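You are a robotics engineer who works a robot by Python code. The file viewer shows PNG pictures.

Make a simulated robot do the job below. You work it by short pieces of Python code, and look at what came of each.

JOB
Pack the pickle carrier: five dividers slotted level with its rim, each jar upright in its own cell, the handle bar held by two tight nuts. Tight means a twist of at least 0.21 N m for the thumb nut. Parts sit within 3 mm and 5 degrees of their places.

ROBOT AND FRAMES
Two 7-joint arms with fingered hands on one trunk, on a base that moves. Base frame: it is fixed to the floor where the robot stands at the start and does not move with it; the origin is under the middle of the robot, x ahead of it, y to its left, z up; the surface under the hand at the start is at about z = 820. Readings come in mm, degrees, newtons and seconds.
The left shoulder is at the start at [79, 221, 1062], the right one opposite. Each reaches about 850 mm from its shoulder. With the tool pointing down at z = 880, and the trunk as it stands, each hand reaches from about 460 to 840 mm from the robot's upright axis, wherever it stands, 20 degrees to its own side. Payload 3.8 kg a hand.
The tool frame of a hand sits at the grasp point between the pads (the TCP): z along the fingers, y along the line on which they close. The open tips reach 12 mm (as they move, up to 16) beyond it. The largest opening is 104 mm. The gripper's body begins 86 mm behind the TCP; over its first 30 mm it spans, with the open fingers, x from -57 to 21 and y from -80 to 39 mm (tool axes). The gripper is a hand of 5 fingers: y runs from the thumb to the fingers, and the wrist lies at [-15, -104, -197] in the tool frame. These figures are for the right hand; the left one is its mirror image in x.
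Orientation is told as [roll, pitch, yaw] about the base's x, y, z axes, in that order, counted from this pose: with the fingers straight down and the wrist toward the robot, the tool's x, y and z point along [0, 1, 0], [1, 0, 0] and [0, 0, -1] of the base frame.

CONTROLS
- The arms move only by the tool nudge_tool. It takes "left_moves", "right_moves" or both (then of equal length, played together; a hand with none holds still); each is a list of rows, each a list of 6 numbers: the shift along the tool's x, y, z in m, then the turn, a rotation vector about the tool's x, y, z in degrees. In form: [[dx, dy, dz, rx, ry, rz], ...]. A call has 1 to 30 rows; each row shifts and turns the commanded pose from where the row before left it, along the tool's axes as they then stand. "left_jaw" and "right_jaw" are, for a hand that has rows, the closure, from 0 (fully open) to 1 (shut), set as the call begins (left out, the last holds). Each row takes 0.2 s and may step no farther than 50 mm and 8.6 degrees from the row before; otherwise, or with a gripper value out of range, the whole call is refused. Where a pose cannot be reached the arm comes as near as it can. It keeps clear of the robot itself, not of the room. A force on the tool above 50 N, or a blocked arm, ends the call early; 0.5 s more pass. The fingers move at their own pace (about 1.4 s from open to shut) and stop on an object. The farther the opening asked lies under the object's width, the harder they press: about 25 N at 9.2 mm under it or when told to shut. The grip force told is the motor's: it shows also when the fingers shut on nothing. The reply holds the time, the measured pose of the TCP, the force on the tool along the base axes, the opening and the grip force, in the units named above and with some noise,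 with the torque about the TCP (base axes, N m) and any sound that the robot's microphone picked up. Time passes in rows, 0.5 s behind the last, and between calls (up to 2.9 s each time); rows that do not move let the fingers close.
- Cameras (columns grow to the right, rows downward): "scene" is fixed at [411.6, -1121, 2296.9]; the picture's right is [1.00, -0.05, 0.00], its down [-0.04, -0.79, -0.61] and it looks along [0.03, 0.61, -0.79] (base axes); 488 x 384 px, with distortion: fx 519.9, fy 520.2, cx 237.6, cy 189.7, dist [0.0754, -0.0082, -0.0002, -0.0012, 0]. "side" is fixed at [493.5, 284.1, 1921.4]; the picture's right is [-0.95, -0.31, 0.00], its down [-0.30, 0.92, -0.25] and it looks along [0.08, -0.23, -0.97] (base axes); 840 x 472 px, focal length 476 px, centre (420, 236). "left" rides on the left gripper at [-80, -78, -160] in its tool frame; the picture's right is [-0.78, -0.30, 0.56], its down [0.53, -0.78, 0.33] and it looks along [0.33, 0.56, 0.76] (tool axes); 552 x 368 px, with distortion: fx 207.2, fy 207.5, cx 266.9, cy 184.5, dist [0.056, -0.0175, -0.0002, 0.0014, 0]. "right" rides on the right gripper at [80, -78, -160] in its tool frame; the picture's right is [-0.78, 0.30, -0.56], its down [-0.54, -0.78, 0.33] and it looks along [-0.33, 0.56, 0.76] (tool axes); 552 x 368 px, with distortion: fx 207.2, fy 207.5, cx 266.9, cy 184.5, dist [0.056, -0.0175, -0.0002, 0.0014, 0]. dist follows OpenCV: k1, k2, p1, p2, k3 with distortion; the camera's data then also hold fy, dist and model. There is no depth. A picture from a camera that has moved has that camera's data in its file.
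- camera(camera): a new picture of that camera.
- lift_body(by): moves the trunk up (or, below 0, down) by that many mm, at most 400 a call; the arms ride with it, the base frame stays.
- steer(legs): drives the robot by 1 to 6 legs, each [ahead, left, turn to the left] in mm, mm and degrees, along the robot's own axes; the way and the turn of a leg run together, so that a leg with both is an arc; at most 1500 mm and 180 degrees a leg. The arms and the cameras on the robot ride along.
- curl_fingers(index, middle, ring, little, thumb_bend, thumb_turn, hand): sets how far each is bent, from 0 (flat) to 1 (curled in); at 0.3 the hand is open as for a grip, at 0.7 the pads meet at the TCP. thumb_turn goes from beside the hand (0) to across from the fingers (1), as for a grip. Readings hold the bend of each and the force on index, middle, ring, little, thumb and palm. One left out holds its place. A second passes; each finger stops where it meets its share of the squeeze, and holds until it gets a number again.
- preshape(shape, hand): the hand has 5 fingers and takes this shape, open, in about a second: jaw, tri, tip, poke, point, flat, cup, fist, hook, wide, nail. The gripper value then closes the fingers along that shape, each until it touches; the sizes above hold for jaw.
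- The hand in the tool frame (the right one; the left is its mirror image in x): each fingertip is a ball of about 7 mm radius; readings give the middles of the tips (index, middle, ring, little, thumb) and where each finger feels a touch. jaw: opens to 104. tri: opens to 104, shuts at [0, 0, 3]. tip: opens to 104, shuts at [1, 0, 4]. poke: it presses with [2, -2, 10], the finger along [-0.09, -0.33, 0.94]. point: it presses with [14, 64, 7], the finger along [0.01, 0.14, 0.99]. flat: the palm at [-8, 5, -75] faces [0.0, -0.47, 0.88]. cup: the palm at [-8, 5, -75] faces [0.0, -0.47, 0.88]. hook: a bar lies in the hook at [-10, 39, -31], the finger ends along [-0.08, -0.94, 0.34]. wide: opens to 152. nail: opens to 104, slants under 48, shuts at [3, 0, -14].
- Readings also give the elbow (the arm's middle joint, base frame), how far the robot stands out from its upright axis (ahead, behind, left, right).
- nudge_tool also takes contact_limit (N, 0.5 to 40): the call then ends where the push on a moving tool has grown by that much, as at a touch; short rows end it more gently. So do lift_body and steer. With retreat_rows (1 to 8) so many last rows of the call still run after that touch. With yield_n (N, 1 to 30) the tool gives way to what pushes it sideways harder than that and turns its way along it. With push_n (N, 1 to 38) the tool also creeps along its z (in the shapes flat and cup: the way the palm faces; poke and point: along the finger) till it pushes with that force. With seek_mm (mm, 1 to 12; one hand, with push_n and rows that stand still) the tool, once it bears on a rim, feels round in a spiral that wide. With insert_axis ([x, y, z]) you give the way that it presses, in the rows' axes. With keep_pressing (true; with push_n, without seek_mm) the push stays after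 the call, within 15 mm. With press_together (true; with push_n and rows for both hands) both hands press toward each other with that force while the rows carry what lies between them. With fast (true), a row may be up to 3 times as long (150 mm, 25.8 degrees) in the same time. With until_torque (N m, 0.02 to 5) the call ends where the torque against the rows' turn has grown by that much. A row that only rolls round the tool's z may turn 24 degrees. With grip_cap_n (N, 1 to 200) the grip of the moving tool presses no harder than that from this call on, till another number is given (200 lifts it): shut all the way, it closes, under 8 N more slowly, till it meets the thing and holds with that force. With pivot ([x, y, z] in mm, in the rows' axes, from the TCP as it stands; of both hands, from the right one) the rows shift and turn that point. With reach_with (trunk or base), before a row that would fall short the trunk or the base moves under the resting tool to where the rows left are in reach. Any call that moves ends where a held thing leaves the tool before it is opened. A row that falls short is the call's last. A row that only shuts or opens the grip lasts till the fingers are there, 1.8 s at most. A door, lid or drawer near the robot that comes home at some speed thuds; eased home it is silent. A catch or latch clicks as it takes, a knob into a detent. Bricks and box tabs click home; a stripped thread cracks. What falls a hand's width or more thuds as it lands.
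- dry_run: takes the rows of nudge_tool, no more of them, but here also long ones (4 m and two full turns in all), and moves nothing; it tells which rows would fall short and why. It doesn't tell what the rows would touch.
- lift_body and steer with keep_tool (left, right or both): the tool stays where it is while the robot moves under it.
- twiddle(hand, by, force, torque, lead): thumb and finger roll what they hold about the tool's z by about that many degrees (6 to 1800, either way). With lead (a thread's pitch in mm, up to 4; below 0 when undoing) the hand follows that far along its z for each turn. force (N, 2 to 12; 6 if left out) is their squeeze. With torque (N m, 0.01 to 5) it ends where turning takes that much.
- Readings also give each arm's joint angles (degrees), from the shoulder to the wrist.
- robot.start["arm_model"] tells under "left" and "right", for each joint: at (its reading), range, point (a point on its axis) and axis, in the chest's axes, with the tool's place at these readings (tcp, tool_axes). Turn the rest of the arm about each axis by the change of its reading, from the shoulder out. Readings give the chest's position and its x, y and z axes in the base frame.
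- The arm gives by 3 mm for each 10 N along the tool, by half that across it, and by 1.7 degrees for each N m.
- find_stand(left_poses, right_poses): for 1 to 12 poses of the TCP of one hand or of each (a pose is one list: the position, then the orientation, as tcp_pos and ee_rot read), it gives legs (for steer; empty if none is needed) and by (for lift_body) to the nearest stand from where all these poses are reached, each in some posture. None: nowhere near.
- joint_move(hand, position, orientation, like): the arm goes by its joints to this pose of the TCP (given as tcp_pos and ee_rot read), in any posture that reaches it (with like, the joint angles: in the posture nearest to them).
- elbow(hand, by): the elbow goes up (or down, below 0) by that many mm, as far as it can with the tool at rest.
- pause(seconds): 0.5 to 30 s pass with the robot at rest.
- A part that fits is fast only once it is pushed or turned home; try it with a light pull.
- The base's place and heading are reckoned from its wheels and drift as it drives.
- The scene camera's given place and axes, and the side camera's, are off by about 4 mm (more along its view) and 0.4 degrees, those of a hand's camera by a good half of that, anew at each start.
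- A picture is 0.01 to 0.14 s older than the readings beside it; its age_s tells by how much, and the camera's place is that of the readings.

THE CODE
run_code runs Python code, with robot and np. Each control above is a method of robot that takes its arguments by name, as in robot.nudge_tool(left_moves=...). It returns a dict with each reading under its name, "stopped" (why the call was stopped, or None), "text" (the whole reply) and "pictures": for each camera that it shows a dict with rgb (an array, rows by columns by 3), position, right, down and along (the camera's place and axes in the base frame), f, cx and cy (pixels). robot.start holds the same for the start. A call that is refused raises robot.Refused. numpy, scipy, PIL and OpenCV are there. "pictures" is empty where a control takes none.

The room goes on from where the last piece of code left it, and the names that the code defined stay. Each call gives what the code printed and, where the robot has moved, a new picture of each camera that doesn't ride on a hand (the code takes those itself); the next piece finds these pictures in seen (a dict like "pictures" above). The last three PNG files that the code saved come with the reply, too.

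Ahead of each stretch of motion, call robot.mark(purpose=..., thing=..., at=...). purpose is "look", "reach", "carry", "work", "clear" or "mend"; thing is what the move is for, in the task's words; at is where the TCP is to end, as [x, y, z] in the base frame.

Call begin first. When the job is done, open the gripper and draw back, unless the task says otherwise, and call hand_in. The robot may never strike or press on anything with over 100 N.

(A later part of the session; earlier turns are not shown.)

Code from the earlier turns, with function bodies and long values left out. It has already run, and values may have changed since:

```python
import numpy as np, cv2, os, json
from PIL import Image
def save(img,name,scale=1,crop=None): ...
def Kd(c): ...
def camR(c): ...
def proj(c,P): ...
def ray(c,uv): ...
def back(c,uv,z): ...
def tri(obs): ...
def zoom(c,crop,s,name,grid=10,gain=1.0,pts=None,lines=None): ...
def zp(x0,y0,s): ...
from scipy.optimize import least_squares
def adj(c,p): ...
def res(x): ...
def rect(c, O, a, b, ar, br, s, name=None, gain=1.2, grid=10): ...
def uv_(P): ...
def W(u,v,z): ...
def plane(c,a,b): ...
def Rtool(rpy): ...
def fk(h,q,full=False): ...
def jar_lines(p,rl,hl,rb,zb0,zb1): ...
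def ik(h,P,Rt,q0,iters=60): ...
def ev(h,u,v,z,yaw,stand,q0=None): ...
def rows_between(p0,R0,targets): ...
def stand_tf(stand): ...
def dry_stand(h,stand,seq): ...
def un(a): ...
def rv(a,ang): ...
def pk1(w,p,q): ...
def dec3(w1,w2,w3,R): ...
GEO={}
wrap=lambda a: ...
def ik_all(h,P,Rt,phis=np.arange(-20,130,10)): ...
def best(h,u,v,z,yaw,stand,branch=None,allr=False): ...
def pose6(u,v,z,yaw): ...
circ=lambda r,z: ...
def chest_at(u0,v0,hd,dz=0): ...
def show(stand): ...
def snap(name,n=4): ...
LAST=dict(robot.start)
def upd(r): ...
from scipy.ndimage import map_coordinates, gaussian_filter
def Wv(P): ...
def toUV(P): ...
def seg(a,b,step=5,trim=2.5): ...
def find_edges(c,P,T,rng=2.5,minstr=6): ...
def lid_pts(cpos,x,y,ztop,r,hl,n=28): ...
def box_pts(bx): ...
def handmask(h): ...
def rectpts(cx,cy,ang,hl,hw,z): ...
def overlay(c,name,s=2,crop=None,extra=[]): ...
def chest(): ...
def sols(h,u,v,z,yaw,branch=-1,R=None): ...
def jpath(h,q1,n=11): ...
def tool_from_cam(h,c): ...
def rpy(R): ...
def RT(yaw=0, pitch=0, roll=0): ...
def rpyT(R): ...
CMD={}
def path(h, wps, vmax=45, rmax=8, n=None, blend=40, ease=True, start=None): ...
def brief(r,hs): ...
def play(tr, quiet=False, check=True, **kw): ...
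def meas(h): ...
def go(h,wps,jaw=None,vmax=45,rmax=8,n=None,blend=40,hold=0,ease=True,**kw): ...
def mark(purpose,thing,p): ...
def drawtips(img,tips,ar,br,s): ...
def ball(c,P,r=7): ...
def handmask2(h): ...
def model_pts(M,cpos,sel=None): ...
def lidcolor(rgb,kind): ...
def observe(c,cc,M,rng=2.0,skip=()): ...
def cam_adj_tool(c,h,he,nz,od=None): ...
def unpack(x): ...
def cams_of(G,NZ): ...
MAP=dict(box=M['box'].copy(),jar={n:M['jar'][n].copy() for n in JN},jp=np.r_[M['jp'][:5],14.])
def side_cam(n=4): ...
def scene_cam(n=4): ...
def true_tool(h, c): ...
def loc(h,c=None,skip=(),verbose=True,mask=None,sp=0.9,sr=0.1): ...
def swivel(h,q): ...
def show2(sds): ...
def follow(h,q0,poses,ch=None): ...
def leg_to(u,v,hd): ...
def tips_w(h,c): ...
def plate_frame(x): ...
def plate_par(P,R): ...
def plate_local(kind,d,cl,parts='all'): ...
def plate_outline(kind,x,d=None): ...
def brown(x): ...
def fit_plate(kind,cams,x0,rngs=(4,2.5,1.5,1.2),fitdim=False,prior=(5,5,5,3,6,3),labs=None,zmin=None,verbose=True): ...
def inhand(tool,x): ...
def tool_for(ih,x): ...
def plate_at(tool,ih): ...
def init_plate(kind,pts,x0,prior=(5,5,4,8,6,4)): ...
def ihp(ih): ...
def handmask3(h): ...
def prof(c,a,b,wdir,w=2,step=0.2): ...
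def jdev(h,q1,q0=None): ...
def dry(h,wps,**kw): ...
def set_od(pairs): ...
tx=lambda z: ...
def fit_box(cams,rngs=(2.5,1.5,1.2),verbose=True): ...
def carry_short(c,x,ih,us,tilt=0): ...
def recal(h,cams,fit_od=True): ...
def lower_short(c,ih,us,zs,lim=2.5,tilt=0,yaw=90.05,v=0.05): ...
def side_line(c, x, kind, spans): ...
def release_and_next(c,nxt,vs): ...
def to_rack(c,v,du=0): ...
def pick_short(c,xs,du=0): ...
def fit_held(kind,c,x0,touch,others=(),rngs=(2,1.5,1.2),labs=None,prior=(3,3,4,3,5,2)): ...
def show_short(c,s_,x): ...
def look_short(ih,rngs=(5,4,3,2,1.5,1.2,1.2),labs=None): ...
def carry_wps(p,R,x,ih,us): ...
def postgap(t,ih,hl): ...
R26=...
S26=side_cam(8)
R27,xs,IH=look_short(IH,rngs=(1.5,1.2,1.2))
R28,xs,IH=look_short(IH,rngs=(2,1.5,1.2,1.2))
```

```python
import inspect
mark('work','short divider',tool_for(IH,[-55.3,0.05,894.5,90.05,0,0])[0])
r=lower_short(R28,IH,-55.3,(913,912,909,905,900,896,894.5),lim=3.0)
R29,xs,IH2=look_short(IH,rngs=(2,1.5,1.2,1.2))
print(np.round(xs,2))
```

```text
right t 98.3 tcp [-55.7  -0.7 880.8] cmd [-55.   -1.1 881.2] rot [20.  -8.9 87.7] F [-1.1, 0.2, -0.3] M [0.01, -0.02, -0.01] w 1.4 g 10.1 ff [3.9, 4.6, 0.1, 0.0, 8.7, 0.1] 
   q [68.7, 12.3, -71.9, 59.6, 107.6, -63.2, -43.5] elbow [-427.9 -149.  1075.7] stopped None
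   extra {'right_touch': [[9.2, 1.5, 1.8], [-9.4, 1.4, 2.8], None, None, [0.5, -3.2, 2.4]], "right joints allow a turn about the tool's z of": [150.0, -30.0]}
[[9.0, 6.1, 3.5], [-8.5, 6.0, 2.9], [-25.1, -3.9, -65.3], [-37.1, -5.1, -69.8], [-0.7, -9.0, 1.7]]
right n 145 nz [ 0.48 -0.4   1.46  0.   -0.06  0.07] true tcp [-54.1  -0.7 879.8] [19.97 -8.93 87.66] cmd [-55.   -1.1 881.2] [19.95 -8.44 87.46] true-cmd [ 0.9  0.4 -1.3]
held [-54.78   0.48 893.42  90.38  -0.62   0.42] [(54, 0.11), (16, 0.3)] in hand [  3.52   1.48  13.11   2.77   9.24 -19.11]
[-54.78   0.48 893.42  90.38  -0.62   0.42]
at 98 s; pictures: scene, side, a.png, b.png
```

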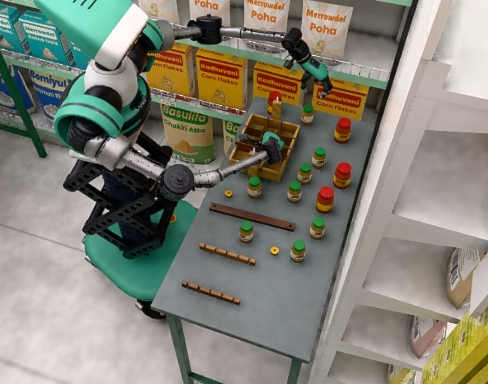

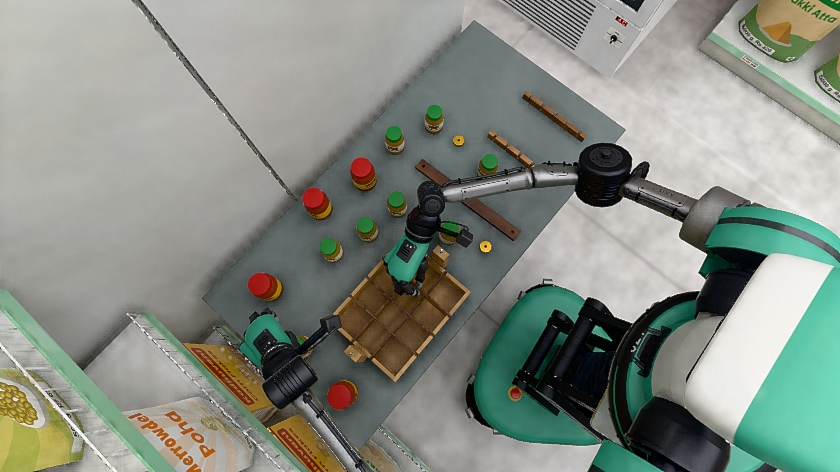

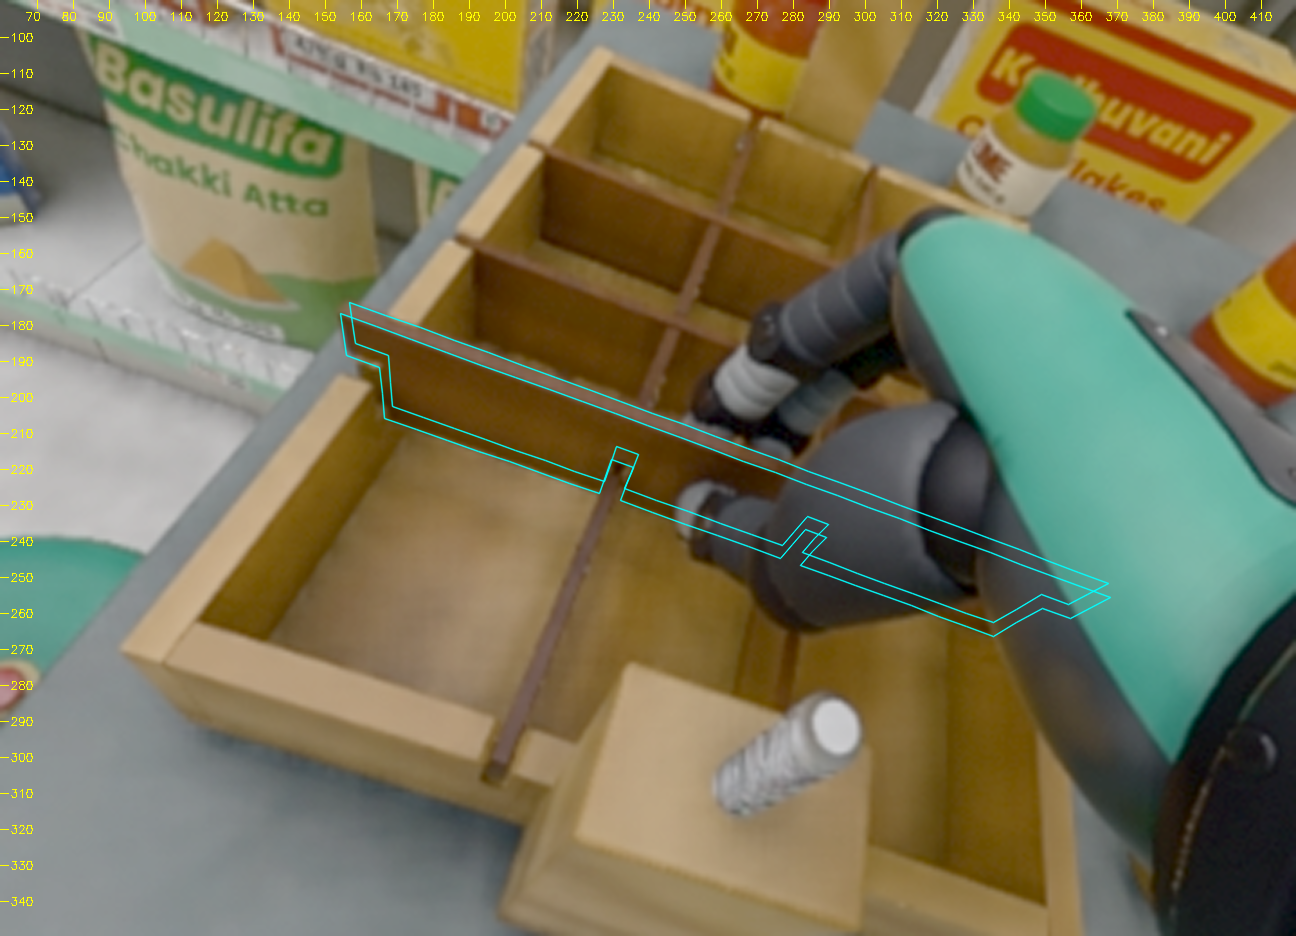

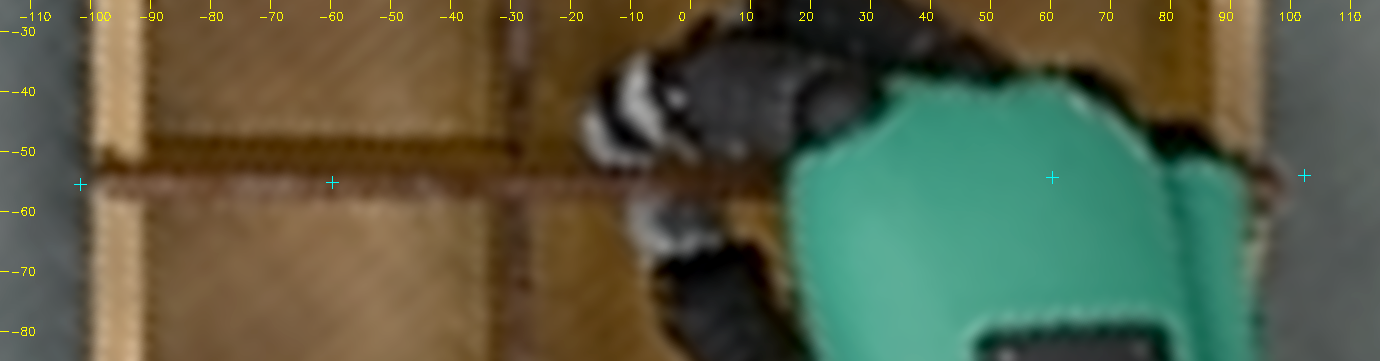

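```python
mark('work','short divider',tool_for(IH2,[-55.2,0.1,879,90.1,0,0])[0])
r=lower_short(R29,IH2,-55.2,(892,888,884,881,879),lim=3.5,v=0.15,yaw=90.15)
R30,xs,IH3=look_short(IH2,rngs=(2,1.5,1.2,1.2))
print(np.round(xs,2))
```

```text
right t 99.6 tcp [-57.8  -1.9 867.4] cmd [-54.7  -0.9 865.4] rot [19.6 -7.8 87.5] F [-1.6, 0.7, 0.8] M [-0.01, 0.02, 0.02] w 1.6 g 10.1 ff [3.9, 5.1, 0.0, 0.1, 8.3, 0.0] 
   q [68.0, 11.9, -72.5, 58.8, 106.5, -62.7, -43.9] elbow [-427.3 -149.2 1070.1] stopped None
   extra {'right_touch': [[8.7, 0.2, 3.0], [-8.5, 1.0, 2.8], None, None, [-0.5, -3.6, 3.2]], "right joints allow a turn about the tool's z of": [150.0, -20.0]}
[[9.0, 6.1, 3.5], [-8.5, 6.0, 2.9], [-25.1, -3.9, -65.3], [-37.1, -5.1, -69.8], [-0.1, -7.4, 2.3]]
right n 165 nz [ 1.53 -0.34  0.01 -0.07  0.03 -0.02] true tcp [-55.7  -1.1 866.6] [19.59 -7.74 87.58] cmd [-54.7  -0.9 865.4] [19.52 -8.32 87.5 ] true-cmd [-1.  -0.2  1.2]
held [-56.07  -0.42 881.71  90.79   1.97  -1.69] [(49, 0.12), (12, 0.11)] in hand [  4.4    1.7   14.37   3.65  10.92 -20.8 ]
[-56.07  -0.42 881.71  90.79   1.97  -1.69]
at 100 s; pictures: scene, side, a.png, b.png
```

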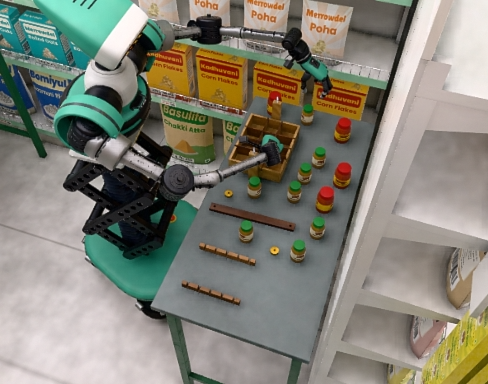

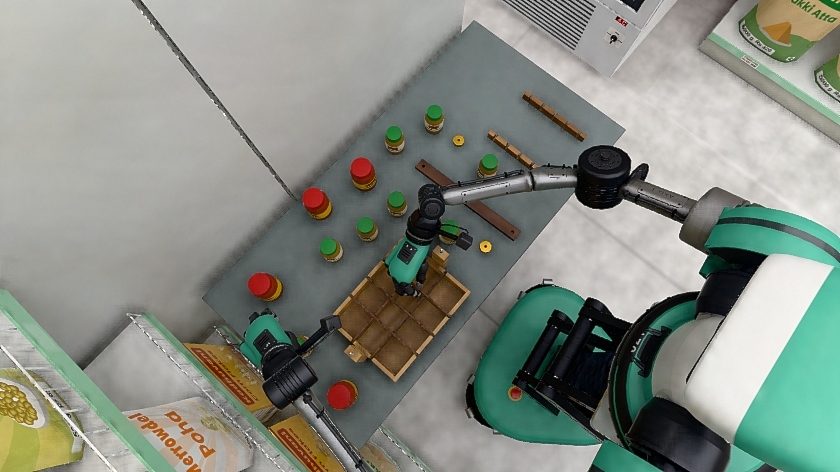

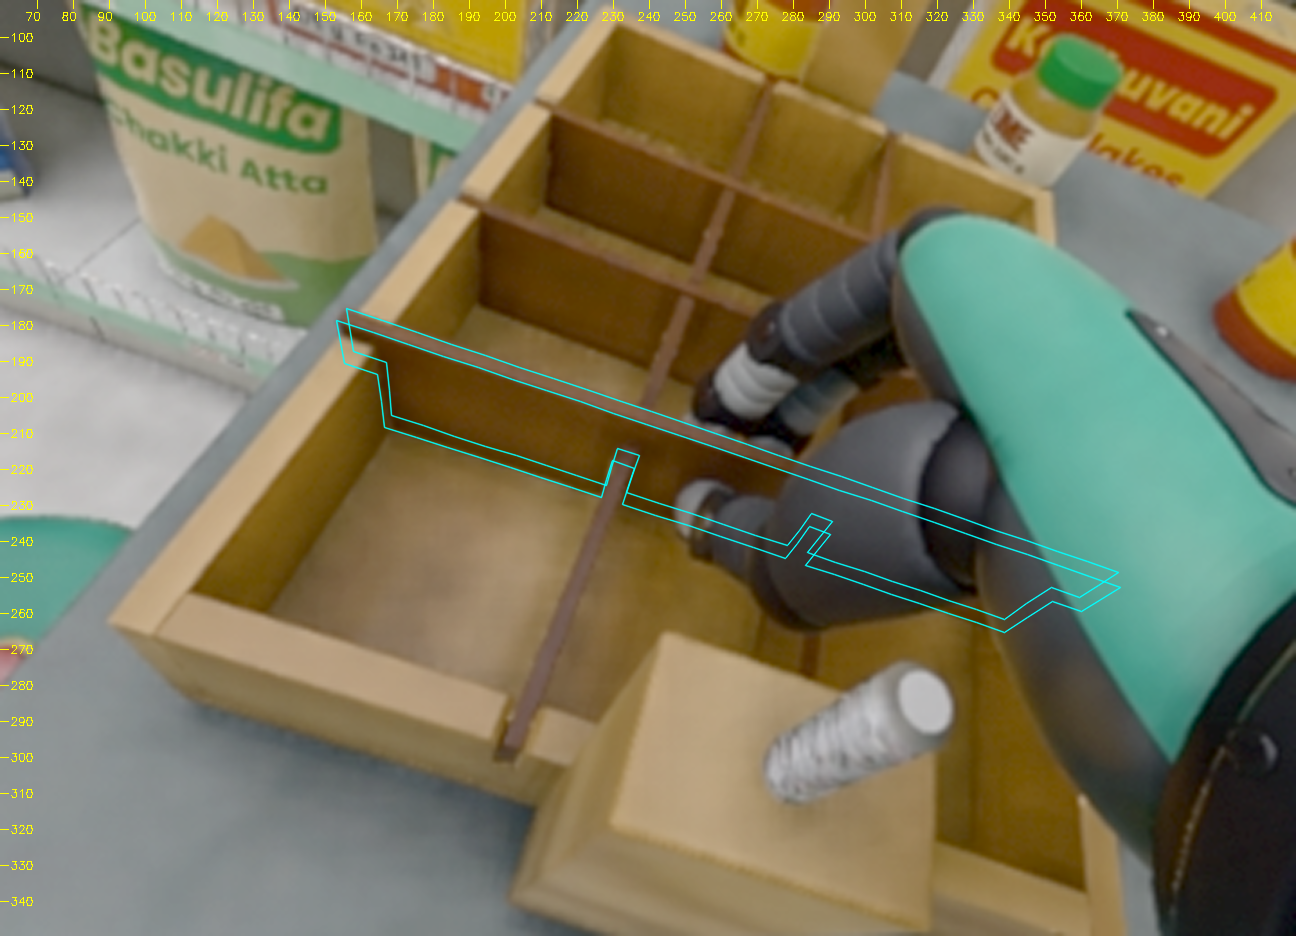

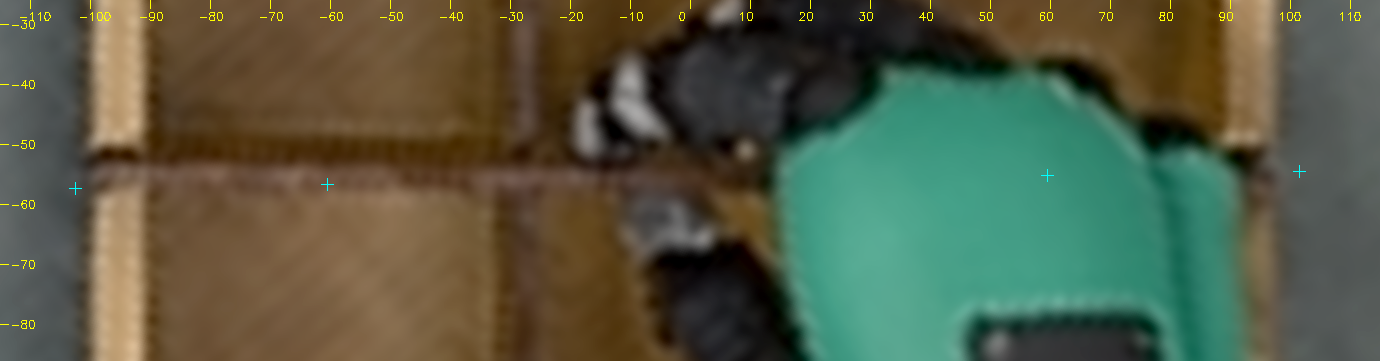

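```python
R31=release_and_next(R30,None,None)
x=fit_plate('S',[R31],[-55.3,0,871,90,0,0],prior=(0.3,1,3,0.2,2,2),rngs=(2,1.5,1.2),labs=[0,1,6])
print(x)
```

```text
right n 149 nz [ 0.44 -0.3   0.58 -0.1   0.04  0.06] true tcp [-56.8  -0.6 908.9] [19.51 -7.77 87.49] cmd [-55.7  -1.1 908.6] [19.59 -7.74 87.58] true-cmd [-1.1  0.5  0.3]
plate [-55.34  -0.66 870.47  90.03   0.4   -0.17] sd [0.29 0.38 0.67 0.19 1.82 0.5 ] [(28, 0.05)]
[-55.34330594  -0.65769523 870.4743217   90.033001     0.40381677  -0.17394918]
at 102 s; pictures: scene, side, c.png
```

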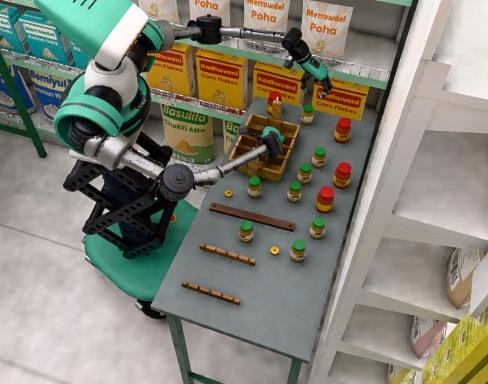

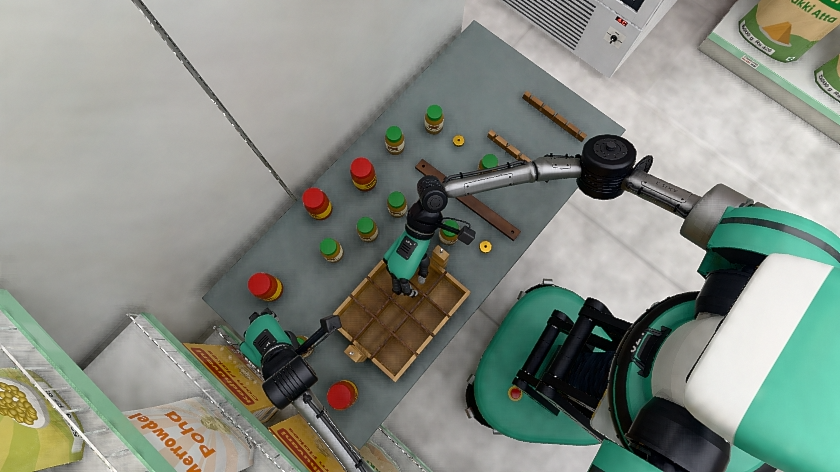

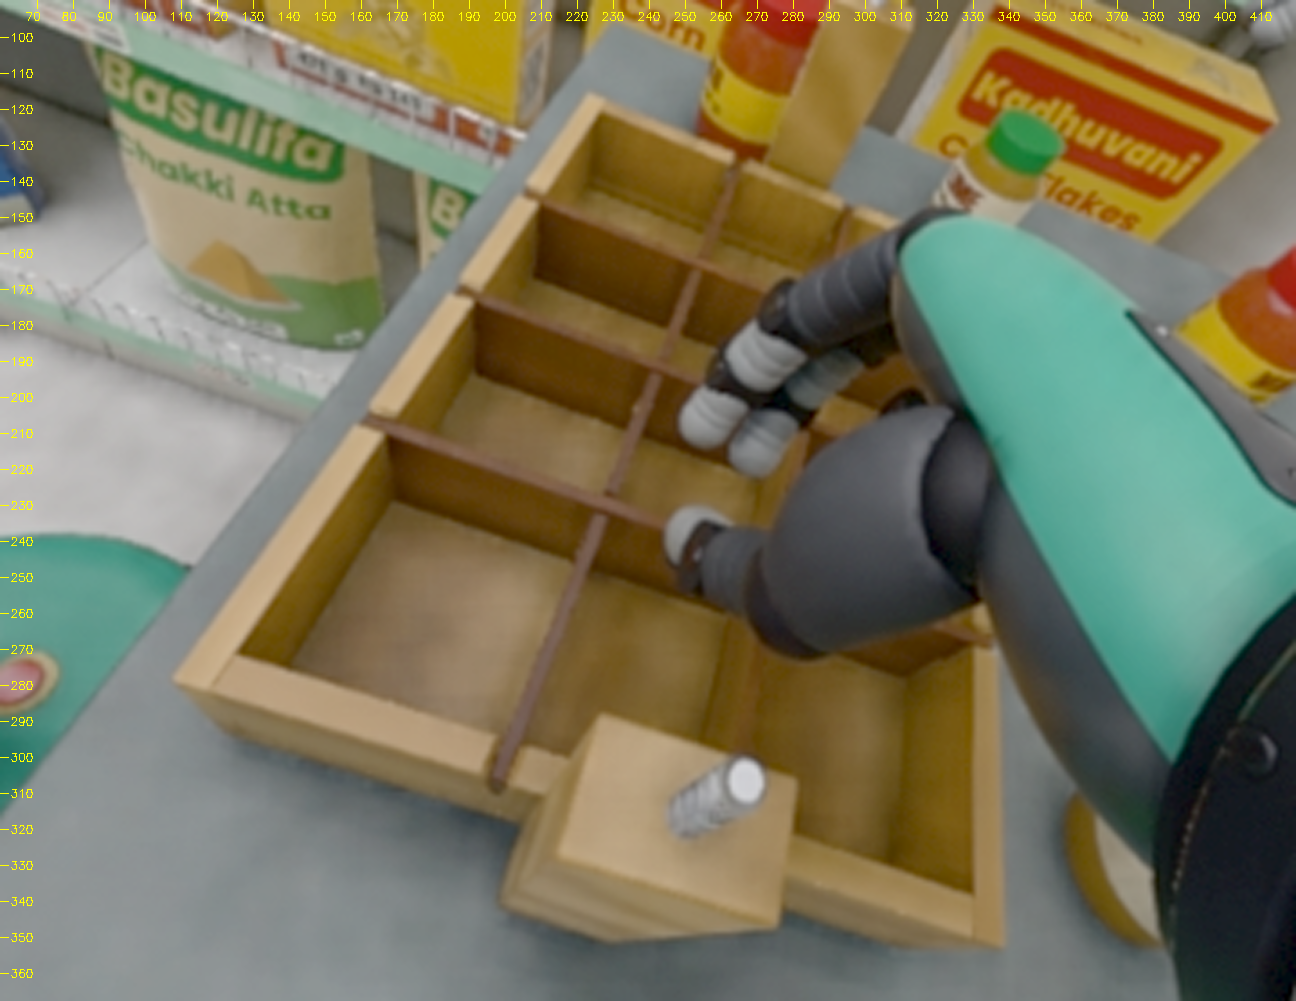

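```python
ims=[]
for c in [R28,R29,R30,R31]:
    q=proj(c,W(-136,0,962))[0]; x0,y0=int(q[0]-60),int(q[1]-55)
    im=zoom(c,(x0,y0,x0+110,y0+100),6,None,gain=1.2,pts=[W(-136,0,978),W(-136,0,950)]); ims.append(im); print(x0,y0,im.shape,uv_(c['position']))
Image.fromarray(np.vstack([np.hstack(ims[:2]),np.hstack(ims[2:])])).save('a.png')
```

```text
213 255 (600, 660, 3) [-160.5  -33.6 1061.1]
215 246 (600, 660, 3) [-158.4  -24.4 1043.2]
229 241 (600, 660, 3) [-156.5  -26.  1032. ]
195 256 (600, 660, 3) [-157.6  -25.9 1074.1]
at 102 s; pictures: a.png
```

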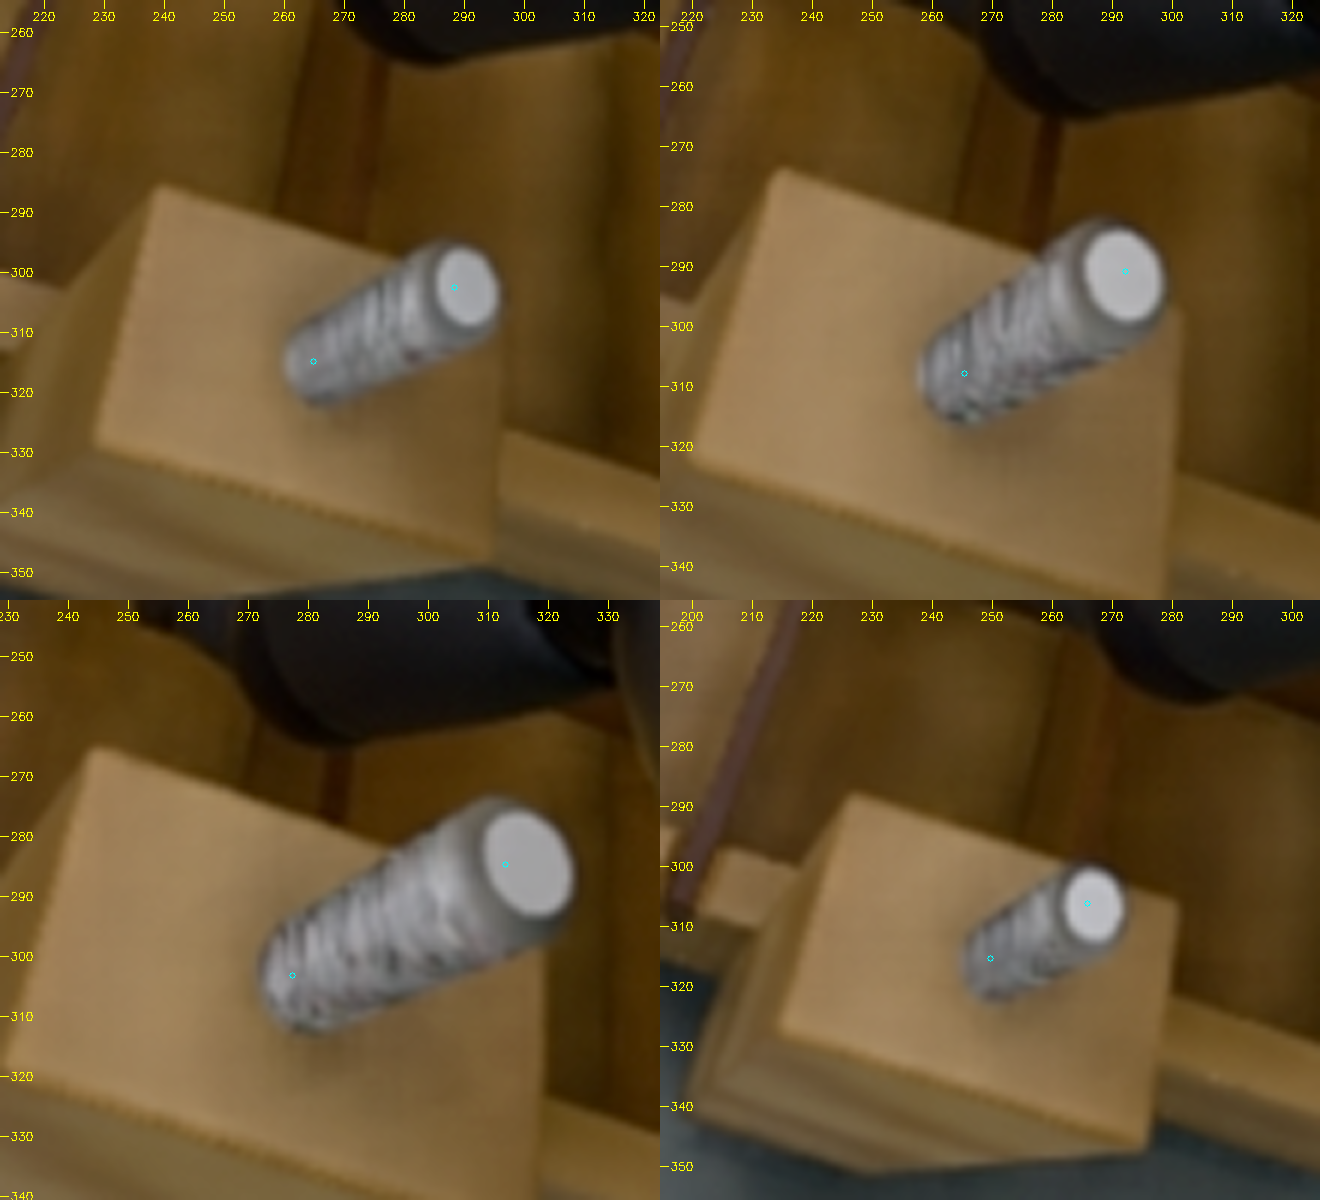

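```python
cams=[R28,R29,R30,R31]; offs=[(213,255,0,0),(215,246,660,0),(229,241,0,600),(195,256,660,600)]
def px(i,X,Y): o=offs[i]; return zp(o[0],o[1],6)(X-o[2],Y-o[3])
tops=[(466,286),(1123,274),(528,863),(1093,905)]
X,r_=tri([(c,px(i,*t)) for i,(c,t) in enumerate(zip(cams,tops))]); print('stud top',uv_(X),r_)
for nm,ps in {'c1':[(157,183),(778,166),(90,743),(849,792)],'c2':[(93,441),(690,458),(5,1068),(778,1026)],'c3':[(494,556),None,None,(1147,1146)],'c4':[None,(1182,310),None,(1179,902)]}.items():
    ob=[(c,px(i,*t)) for i,(c,t) in enumerate(zip(cams,ps)) if t]
    X,r_=tri(ob); print(nm,uv_(X),r_,[uv_(back(c,q,950)) for c,q in ob])
# width of stud
for i,(a,b) in enumerate([((430,241),(462,338)),((1085,222),(1130,335)),((478,800),(535,930)),((1075,868),(1108,945))]):
    print(np.linalg.norm(back(cams[i],px(i,*a),976)-back(cams[i],px(i,*b),976)))
```

```text
stud top [-136.7   -0.4  980.6] [array([-0.5,  0.4]), array([ 2. , -0.7]), array([-0.9, -0. ]), array([-0.4,  0.2])]
c1 [-128.1  -16.3  953. ] [array([-0.2,  0.2]), array([ 0.6, -0.5]), array([-0.2,  0.2]), array([-0.2,  0.1])] [array([-127.1,  -15.8,  950. ]), array([-127.4,  -16.3,  950. ]), array([-127. ,  -15.9,  950. ]), array([-127.4,  -16. ,  950. ])]
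c2 [-145.2  -15.9  952.6] [array([ 0., -0.]), array([ 1. , -0.3]), array([-0.7, -0.3]), array([-0.3,  0.5])] [array([-144.8,  -15.5,  950. ]), array([-145.,  -16.,  950.]), array([-144.8,  -15.4,  950. ]), array([-144.7,  -15.6,  950. ])]
c3 [-145.1   15.2  953.1] [array([0. , 0.2]), array([-0. , -0.2])] [array([-144.6,   16.6,  950. ]), array([-144.8,   16.3,  950. ])]
c4 [-125.3   18.4  942.7] [array([0.2, 0.4]), array([-0.2, -0.3])] [array([-127.6,   15.2,  950. ]), array([-127.2,   16.1,  950. ])]
5.655834145059871
5.569808470595518
5.653405903445766
5.171487317840296
at 102 s; pictures: none, as the robot has not moved
```

```python
STUD={'R':np.array([-136.6,-0.2,980.]),'L':np.array([134.5,0.2,980.])}
JUV={n:toUV(np.r_[p,0])[0][:2] for n,p in MAP['jar'].items()}
print({n:np.round(p,1).tolist() for n,p in JUV.items()})
cp,cr=chest(); print(uv_(cp),chest_at(-218,-480,7.6,120),cp)
def best2(h,u,v,z,R,stand,phis=np.arange(10,110,10)):
    cp,cr=chest_at(*stand); g=GEO[h]
    d=np.linalg.norm(cr.T@(W(u,v,z)-cp)+cr.T@R@g['wt']-g['S'])
    r=[x for x in ik_all(h,cr.T@(W(u,v,z)-cp),cr.T@R,phis) if x[1][5]<0]
    if not r: return int(d),None,None
    x=max(r,key=lambda x:x[2]); return int(d),int(x[2]),[int(y[0]) for y in r if y[2]>3]
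T_=[('G8','left',*JUV['G8'],891,0),('G7','left',*JUV['G7'],891,0),('G5','left',*JUV['G5'],891,0),('R4','left',*JUV['R4'],902,0),('R3','left',*JUV['R3'],902,0),('R2','left',*JUV['R2'],902,0),
('R1','right',*JUV['R1'],902,20),('G1','right',*JUV['G1'],891,0),('G2','right',*JUV['G2'],891,10),('G3','right',*JUV['G3'],891,0),('G4','right',*JUV['G4'],891,20),('G6','right',*JUV['G6'],891,20)]
for h,cells in(('left',[(86,0,0),(-88,0,0),(26,60,0),(26,0,0),(86,-60,-20),(86,60,0),(-88,60,0)]),('right',[(26,-60,30),(26,0,30),(-28,60,20),(-28,0,20),(-28,-60,20),(-88,-60,10)])):
    for u,v,y in cells:
        T_+=[('c',h,u,v,901,y),('c',h,u,v,1000,y)]
sds=[(-218,-480,7.6,128),(-265,-415,4.5,128),(-265,-425,7.6,128),(-250,-420,7.6,128)]
for n,h,u,v,z,y in T_:
    s_='%-3s %-5s %5d %4d %4d y%3d'%(n,h,u,v,z,y)
    for sd in sds:
        d,m,ph=best2(h,u,v,z,RT(y),sd); s_+=' | d%3d m%4s %-9s'%(d,m,'' if not ph else '%d-%d'%(min(ph),max(ph)))
    print(s_)
```

```text
{'G1': [-400.9, 241.0], 'G2': [-295.1, 277.8], 'G3': [-388.3, 60.7], 'G4': [-176.4, 164.1], 'G5': [-85.1, 176.5], 'G6': [-205.0, 27.1], 'G7': [5.1, 205.6], 'G8': [206.7, 107.3], 'R1': [-178.5, 273.7], 'R2': [-53.5, 305.3], 'R3': [163.3, 256.8], 'R4': [219.2, -31.4]}
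[-217.7 -483.3 1201. ] (array([  51.33560578,  177.72268022, 1191.5       ]), array([[ 0.96574546,  0.25713279,  0.03490595],
       [-0.256965  ,  0.96637608, -0.00928775],
       [-0.03612046,  0.        ,  0.99934744]])) [  42.5  180.8 1201. ]
G8  left    206  107  891 y  0 | d527 m  65 10-100    | d484 m  55 10-100    | d502 m  60 10-100    | d490 m  56 10-100   
G7  left      5  205  891 y  0 | d578 m  45 10-100    | d506 m  59 10-100    | d527 m  61 10-100    | d521 m  59 10-100   
G5  left    -85  176  891 y  0 | d554 m  42 10-100    | d475 m  52 10-100    | d496 m  54 10-100    | d492 m  53 10-100   
R4  left    219  -31  902 y  0 | d413 m  35 10-100    | d387 m  29 10-100    | d401 m  33 10-100    | d387 m  29 10-100   
R3  left    163  256  902 y  0 | d649 mNone           | d592 m  44 10-100    | d612 m  29 10-100    | d602 m  38 10-100   
R2  left    -53  305  902 y  0 | d675 mNone           | d598 m  41 10-100    | d620 m  19 10-100    | d615 m  26 10-100   
R1  right  -178  273  902 y 20 | d630 mNone           | d600 m  24 10-100    | d597 m  28 10-100    | d586 m  33 10-100   
G1  right  -400  241  891 y  0 | d555 m  60 10-100    | d507 m  56 10-100    | d505 m  57 10-100    | d499 m  57 10-100   
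G2  right  -295  277  891 y 10 | d604 m  36 10-100    | d564 m  43 10-100    | d562 m  47 10-100    | d553 m  51 10-100   
G3  right  -388   60  891 y  0 | d381 m  28 10-100    | d339 m  18 10-100    | d336 m  18 10-100    | d329 m  16 10-100   
G4  right  -176  164  891 y 20 | d532 m  46 10-100    | d508 m  40 10-100    | d505 m  44 10-100    | d493 m  47 10-100   
G6  right  -204   27  891 y 20 | d400 m  32 10-100    | d383 m  28 10-100    | d380 m  28 10-100    | d367 m  25 10-100   
c   left     86    0  901 y  0 | d387 m  29 10-100    | d333 m  17 10-100    | d352 m  21 10-100    | d342 m  19 10-100   
c   left     86    0 1000 y  0 | d373 m  26 10-100    | d318 m  14 10-100    | d337 m  18 10-100    | d327 m  16 10-100   
c   left    -88    0  901 y  0 | d383 m  28 10-100    | d303 m  11 10-100    | d324 m  15 10-100    | d321 m  14 10-100   
c   left    -88    0 1000 y  0 | d370 m  25 10-100    | d286 m   7 30-100    | d308 m  12 20-100    | d305 m  11 30-100   
c   left     26   60  901 y  0 | d434 m  41 10-100    | d368 m  25 10-100    | d388 m  30 10-100    | d381 m  28 10-100   
c   left     26   60 1000 y  0 | d423 m  38 10-100    | d354 m  22 10-100    | d375 m  27 10-100    | d367 m  25 10-100   
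c   left     26    0  901 y  0 | d377 m  27 10-100    | d312 m  13 10-100    | d332 m  17 10-100    | d324 m  15 10-100   
c   left     26    0 1000 y  0 | d363 m  24 10-100    | d296 m   9 10-100    | d317 m  14 10-100    | d308 m  12 10-100   
c   left     86  -60  901 y-20 | d353 m  21 10-100    | d311 m  12 10-100    | d328 m  16 10-100    | d316 m  13 10-100   
c   left     86  -60 1000 y-20 | d338 m  18 10-100    | d295 m   9 20-100    | d312 m  12 20-100    | d300 m  10 20-100   
c   left     86   60  901 y  0 | d443 m  43 10-100    | d386 m  29 10-100    | d405 m  34 10-100    | d396 m  31 10-100   
c   left     86   60 1000 y  0 | d432 m  40 10-100    | d372 m  26 10-100    | d392 m  31 10-100    | d383 m  28 10-100   
c   left    -88   60  901 y  0 | d440 m  43 10-100    | d360 m  23 10-100    | d381 m  28 10-100    | d378 m  27 10-100   
c   left    -88   60 1000 y  0 | d429 m  40 10-100    | d346 m  20 10-100    | d368 m  25 10-100    | d364 m  24 10-100   
c   right    26  -60  901 y 30 | d483 m  23 10-100    | d500 m   9 30-100    | d497 m  13 20-100    | d481 m  16 20-100   
c   right    26  -60 1000 y 30 | d473 m  23 20-100    | d490 m   9 50-100    | d486 m  13 40-100    | d471 m  15 30-100   
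c   right    26    0  901 y 30 | d519 m  22 10-100    | d529 m  10 40-100    | d525 m  13 30-100    | d510 m  17 20-100   
c   right    26    0 1000 y 30 | d509 m  23 20-100    | d519 m  10 50-100    | d515 m  14 40-100    | d500 m  17 30-100   
c   right   -28   60  901 y 20 | d524 m  28 10-100    | d526 m  17 20-100    | d522 m  21 20-100    | d507 m  24 10-100   
c   right   -28   60 1000 y 20 | d515 m  29 20-100    | d516 m  18 30-100    | d512 m  21 30-100    | d497 m  25 20-100   
c   right   -28    0  901 y 20 | d483 m  30 10-100    | d491 m  18 20-100    | d487 m  21 10-100    | d472 m  24 10-100   
c   right   -28    0 1000 y 20 | d473 m  31 10-100    | d481 m  18 30-100    | d477 m  22 20-100    | d462 m  24 20-100   
c   right   -28  -60  901 y 20 | d447 m  31 10-100    | d462 m  17 10-100    | d458 m  20 10-100    | d443 m  23 10-100   
c   right   -28  -60 1000 y 20 | d435 m  30 10-100    | d451 m  16 30-100    | d447 m  20 30-100    | d431 m  22 20-100   
c   right   -88  -60  901 y 10 | d409 m  35 10-100    | d422 m  23 10-100    | d418 m  25 10-100    | d403 m  27 10-100   
c   right   -88  -60 1000 y 10 | d397 m  29 50-100    | d409 m  23 70-100    | d406 m  23 70-100    | d390 m  22 70-100
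at 102 s; pictures: none, as the robot has not moved
```

```python
S31=side_cam(); C31=scene_cam()
edge=[[W(-712,-134,820),W(283,-134,820)],[W(-712,-134,300),W(283,-134,300)],[W(-712,-134,0),W(283,-134,0)]]
zoom(S31,(380,220,760,472),3.2,'a.png',gain=1.4,lines=edge)
zoom(C31,(40,100,260,384),4,'b.png',gain=1.4,lines=edge)
```

```text
at 102 s; pictures: a.png, b.png
```

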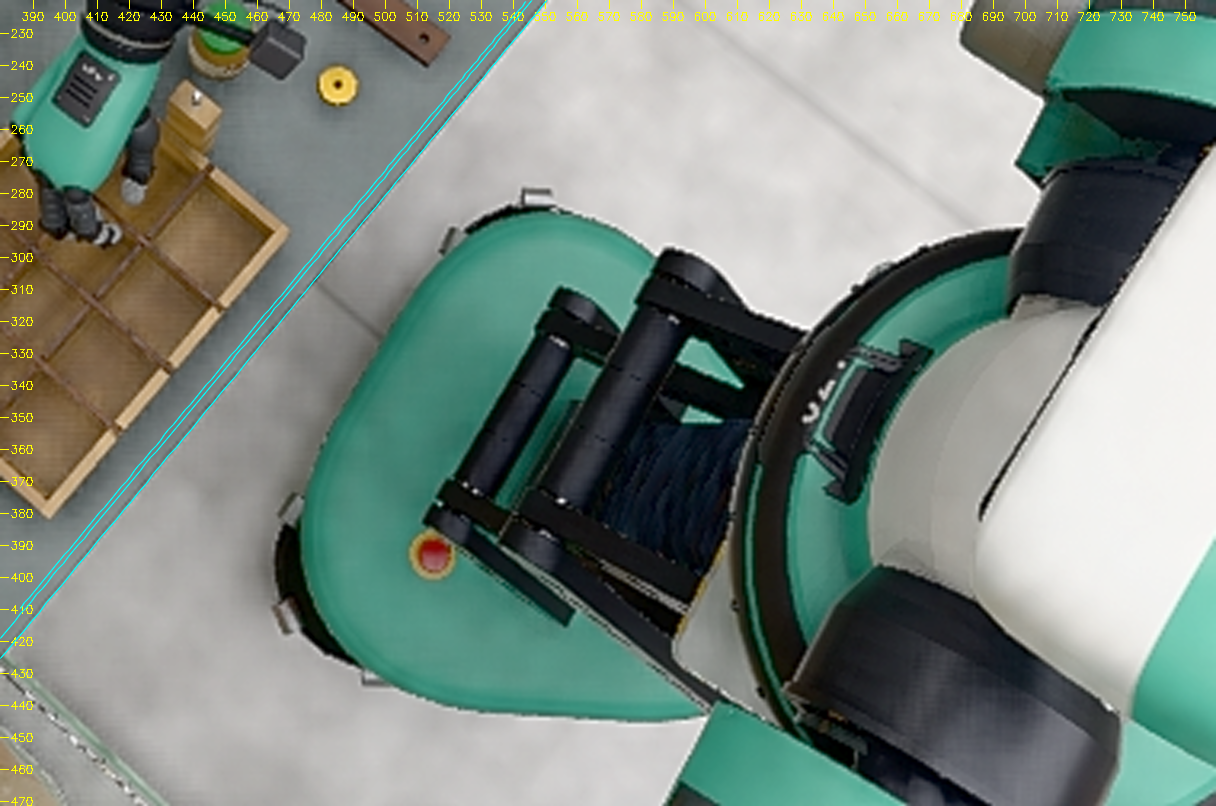

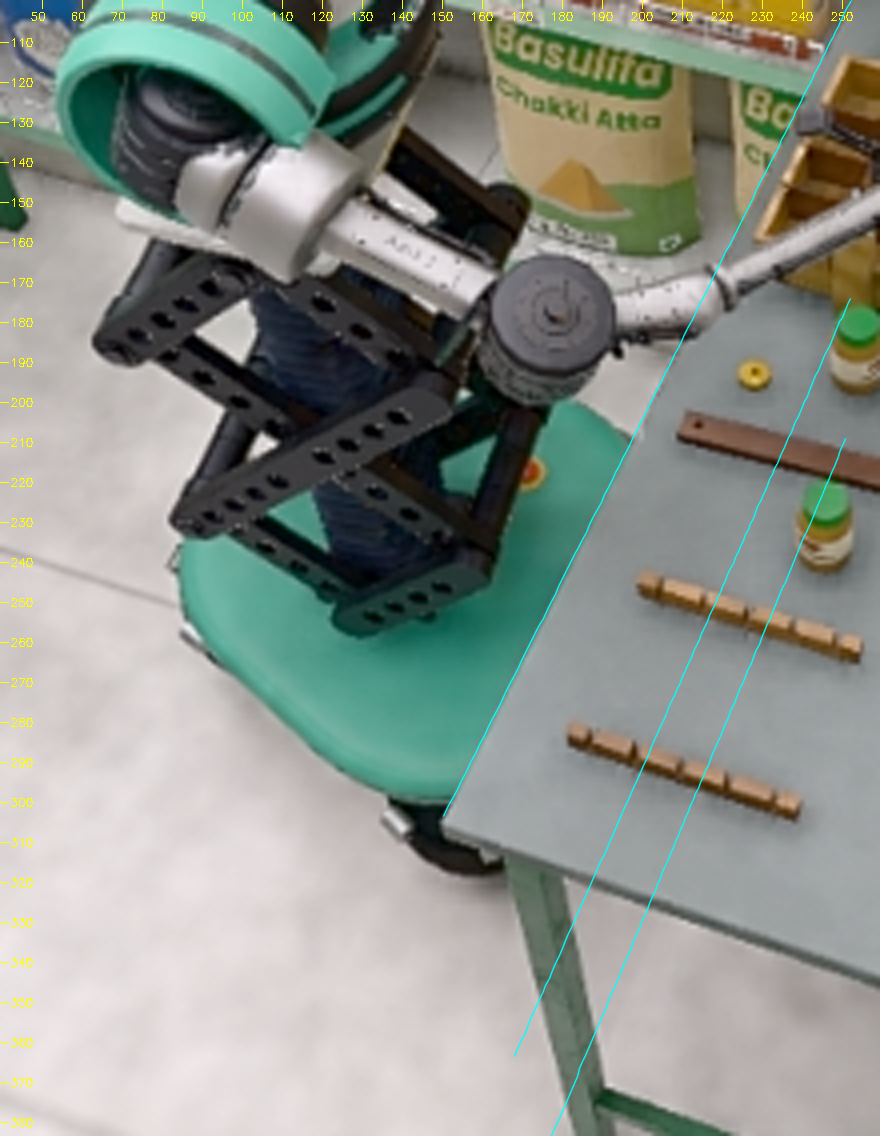

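```python
JD={'G':dict(top=894.7,rl=17.9,rb=22.,h=74.7,op=0.5,rel=0.565),'R':dict(top=906.1,rl=23.3,rb=28.,h=86.1,op=0.39,rel=0.455)}
JP={n:np.r_[JUV[n],JD[n[0]]['top']] for n in JUV}   # u,v,top z of each jar as it stands
GP=np.array([0,0,3.3]); FLOOR=831.
def hand_sph(h,w):
    S=[(9,w,3.5,7.5),(-9,w,3.5,7.5),(0,-w,2.5,7.5),(9,w+12,-17,8.5),(-9,w+12,-17,8.5),(10,46+.3*w,-45,10),(-10,46+.3*w,-45,10),
       (-25,-6,-56,7.5),(-27,10,-38,8.5),(-29,35,-42,9.5),(-36,-9,-62,7.5),(-42,5,-43,8.5),(-46,28,-48,9),(-48,25,-70,10),(0,-w-7,-15,9),(0,-w-12,-32,11),(0,-45,-58,16),(0,-48,-80,21),(80,-78,-160,32)]
    S+=[(x,y,-98,12) for x in(-45,-18,9) for y in(-60,-30,0,27)]
    S=np.array(S,float)
    if h=='left': S[:,0]*=-1
    return S
def d_cyl(Q,u,v,r,z0,z1):
    dr=np.hypot(Q[:,0]-u,Q[:,1]-v)-r; dz=np.maximum(Q[:,2]-z1,z0-Q[:,2])
    return np.where((dr<0)&(dz<0),np.maximum(dr,dz),np.hypot(np.maximum(dr,0),np.maximum(dz,0)))
def d_box(Q,c,hs):
    d=np.abs(Q-c)-hs; return np.linalg.norm(np.maximum(d,0),axis=1)+np.minimum(d.max(1),0)
def clearance(h,poses,w,held=None,ignore=(),start=None,rim=True):
    poses=[start or CMD[h]]+list(poses); out={}; S=hand_sph(h,w)
    for (p0,R0),(p1,R1) in zip(poses[:-1],poses[1:]):
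        for t in np.linspace(0,1,6):
            p=p0*(1-t)+p1*t; R=R0 if t<.5 else R1
            sets=[('hand',toUV(S[:,:3]@R.T+p),S[:,3])]
            if held:
                d=JD[held[0]]; g=toUV(p+R@GP)[0]; a=np.linspace(0,2*np.pi,16,endpoint=False)
                Q=np.vstack([np.c_[g[0]+d['rb']*np.cos(a),g[1]+d['rb']*np.sin(a),0*a+g[2]+7-d['h']+dz] for dz in(0,25,50)])
                sets.append(('jar',Q,0))
            for nm,Q,r in sets:
                ds={}
                for n,q in JP.items():
                    if n==held or n in ignore: continue
                    d=JD[n[0]]; ds[n]=np.minimum(d_cyl(Q,q[0],q[1],d['rl'],820,q[2]),d_cyl(Q,q[0],q[1],d['rb'],820,q[2]-14))
                for k,s in STUD.items():
                    ds['post'+k]=np.minimum(d_box(Q,np.array([s[0],s[1],886]),np.array([9,16,66])),d_cyl(Q,s[0],s[1],3,900,s[2]))
                ds['wall']=386-Q[:,1]; ds['shelf']=342-Q[:,0]
                if rim: ds['rim']=d_box(Q,np.array([-1,0,845.7]),np.array([126.3,99.4,25.7]))
                for k,d in ds.items(): out[nm+'-'+k]=min(out.get(nm+'-'+k,1e9),float((d-r).min()))
    return [(k,round(v,1)) for k,v in sorted(out.items(),key=lambda x:x[1])[:4]]
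def gpose(u,v,z,R): return (W(u,v,z)-R@GP,R)   # grip point (middle of the tips) at u,v,z
def fit_lid(c,kind,q,rngs=(4,2.5,1.5,1.2),fitz=False,verbose=True):
    d=JD[kind]; x=np.r_[W(q[0],q[1],0)[:2],q[2]]; x0=x.copy(); cc=dict(c); cc.pop('mask',None)
    def pts(x):
        P,T,f=lid_pts(c['position'],x[0],x[1],x[2],d['rl'],14.5,n=72); P=P.copy(); P[f>0,2]-=14.5; return P,T,f
    f32=gaussian_filter(c['rgb'].astype(np.float32),(0.5,0.5,0)); cc['f32']=f32; H,Wd=f32.shape[:2]
    smp=lambda q:f32[np.clip(np.round(q[:,1]).astype(int),0,H-1),np.clip(np.round(q[:,0]).astype(int),0,Wd-1)]
    for rng in rngs:
        P,T,f=pts(x); e,n,ok,s=find_edges(cc,P,T,rng); ok&=np.abs(f)>0.12
        ok&=lidcolor(smp(e+1.8*n),kind)!=lidcolor(smp(e-1.8*n),kind)
        if kind=='R': ok&=f<0
        def fr(y):
            r=np.einsum('ij,ij->i',proj(c,P[ok]+(y-x))-e[ok],n[ok])/0.3
            return np.r_[np.sign(r)*np.sqrt(np.log1p(r*r))*.7,(y-x0)/[3,3,1.0 if fitz else 0.02]]
        x=least_squares(fr,x).x
    q2=toUV(x)[0]
    if verbose: print('lid',np.round(q2,1),'off',np.round(q2-q,1),'n',ok.sum())
    return q2
def jlines(kind,q):
    d=JD[kind]; p=W(*q); return jar_lines(p,d['rl'],14.5,d['rb'],q[2]-d['h'],q[2]-25)[:3]
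def viewjar(h,c,kind,q,name='a.png',extra=()):
    crop=(110,110,390,340) if h=='left' else (144,110,424,340)
    zoom(c,crop,4,name,gain=1.6,lines=jlines(kind,q)+[ball(c,t) for t in tips_w(h,c)[[0,1,4]]]+list(extra))
CMD['right']=list(R31['tool']); L31=loc('left'); CMD['left']=list(L31['tool'])
RL=RT(-35,0,15); p,R=CMD['right']
wR=[(W(-60,20,1000),RT(80,-4,10)),(W(-230,55,1000),RT(35)),gpose(*JUV['G3'],960,RT(5)),gpose(*JUV['G3'],935,RT(5))]
tR=path('right',wR,vmax=45,blend=50)
tL=path('left',[gpose(*JUV['G8'],925,RL)],n=len(tR))
print(len(tR),clearance('right',tR,33),clearance('left',tL,33))
print(robot.dry_run(right_moves=[list(map(float,r)) for r in rows_between(*CMD['right'],tR)],left_moves=[list(map(float,r)) for r in rows_between(*CMD['left'],tL)])['text'][:400])
for q,e,el in follow('left',LAST['left_joint angles'],tL)[::4]: print(np.round(q),el)
print(leg_to(-265,-420,6.5))
```

```text
left n 119 nz [ 1.   -1.25  0.51 -0.09 -0.   -0.02] true tcp [189.3 121.7 988.1] [ 0.09 -0.04 -0.13] cmd [190. 120. 990.] [0. 0. 0.] true-cmd [-0.7  1.7 -1.9]
14 [('hand-postR', 2.7), ('hand-rim', 23.2), ('hand-G3', 35.8), ('hand-G6', 80.3)] [('hand-G8', 24.7), ('hand-postL', 54.9), ('hand-rim', 73.6), ('hand-shelf', 74.7)]
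every row is in reach
left fingertips at the last pose, as now bent (base frame): [[761.0, 314.0, 924.0], [775.0, 323.0, 928.0], [754.0, 357.0, 990.0], [760.0, 363.0, 999.0], [732.0, 375.0, 927.0]]
right fingertips at the last pose, as now bent (base frame): [[496.0, -183.0, 932.0], [491.0, -198.0, 932.0], [465.0, -208.0, 992.0], [460.0, -218.0, 998.0], [465.0, -181.0, 933.0]]
[ 69.  49. -51.  75.  62. -66.   9.] [ 236.  -306.2 1122.4]
[ 67.  51. -52.  75.  66. -61.  -5.] [ 240.5 -315.3 1116.8]
[ 64.  52. -52.  75.  71. -58. -20.] [ 243.6 -322.9 1111.5]
[ 62.  52. -52.  74.  75. -56. -34.] [ 245.1 -328.2 1106.7]
[53.53368056278529, -53.868148823338366, -1.0999999999999999]
at 102 s; pictures: scene, side
```

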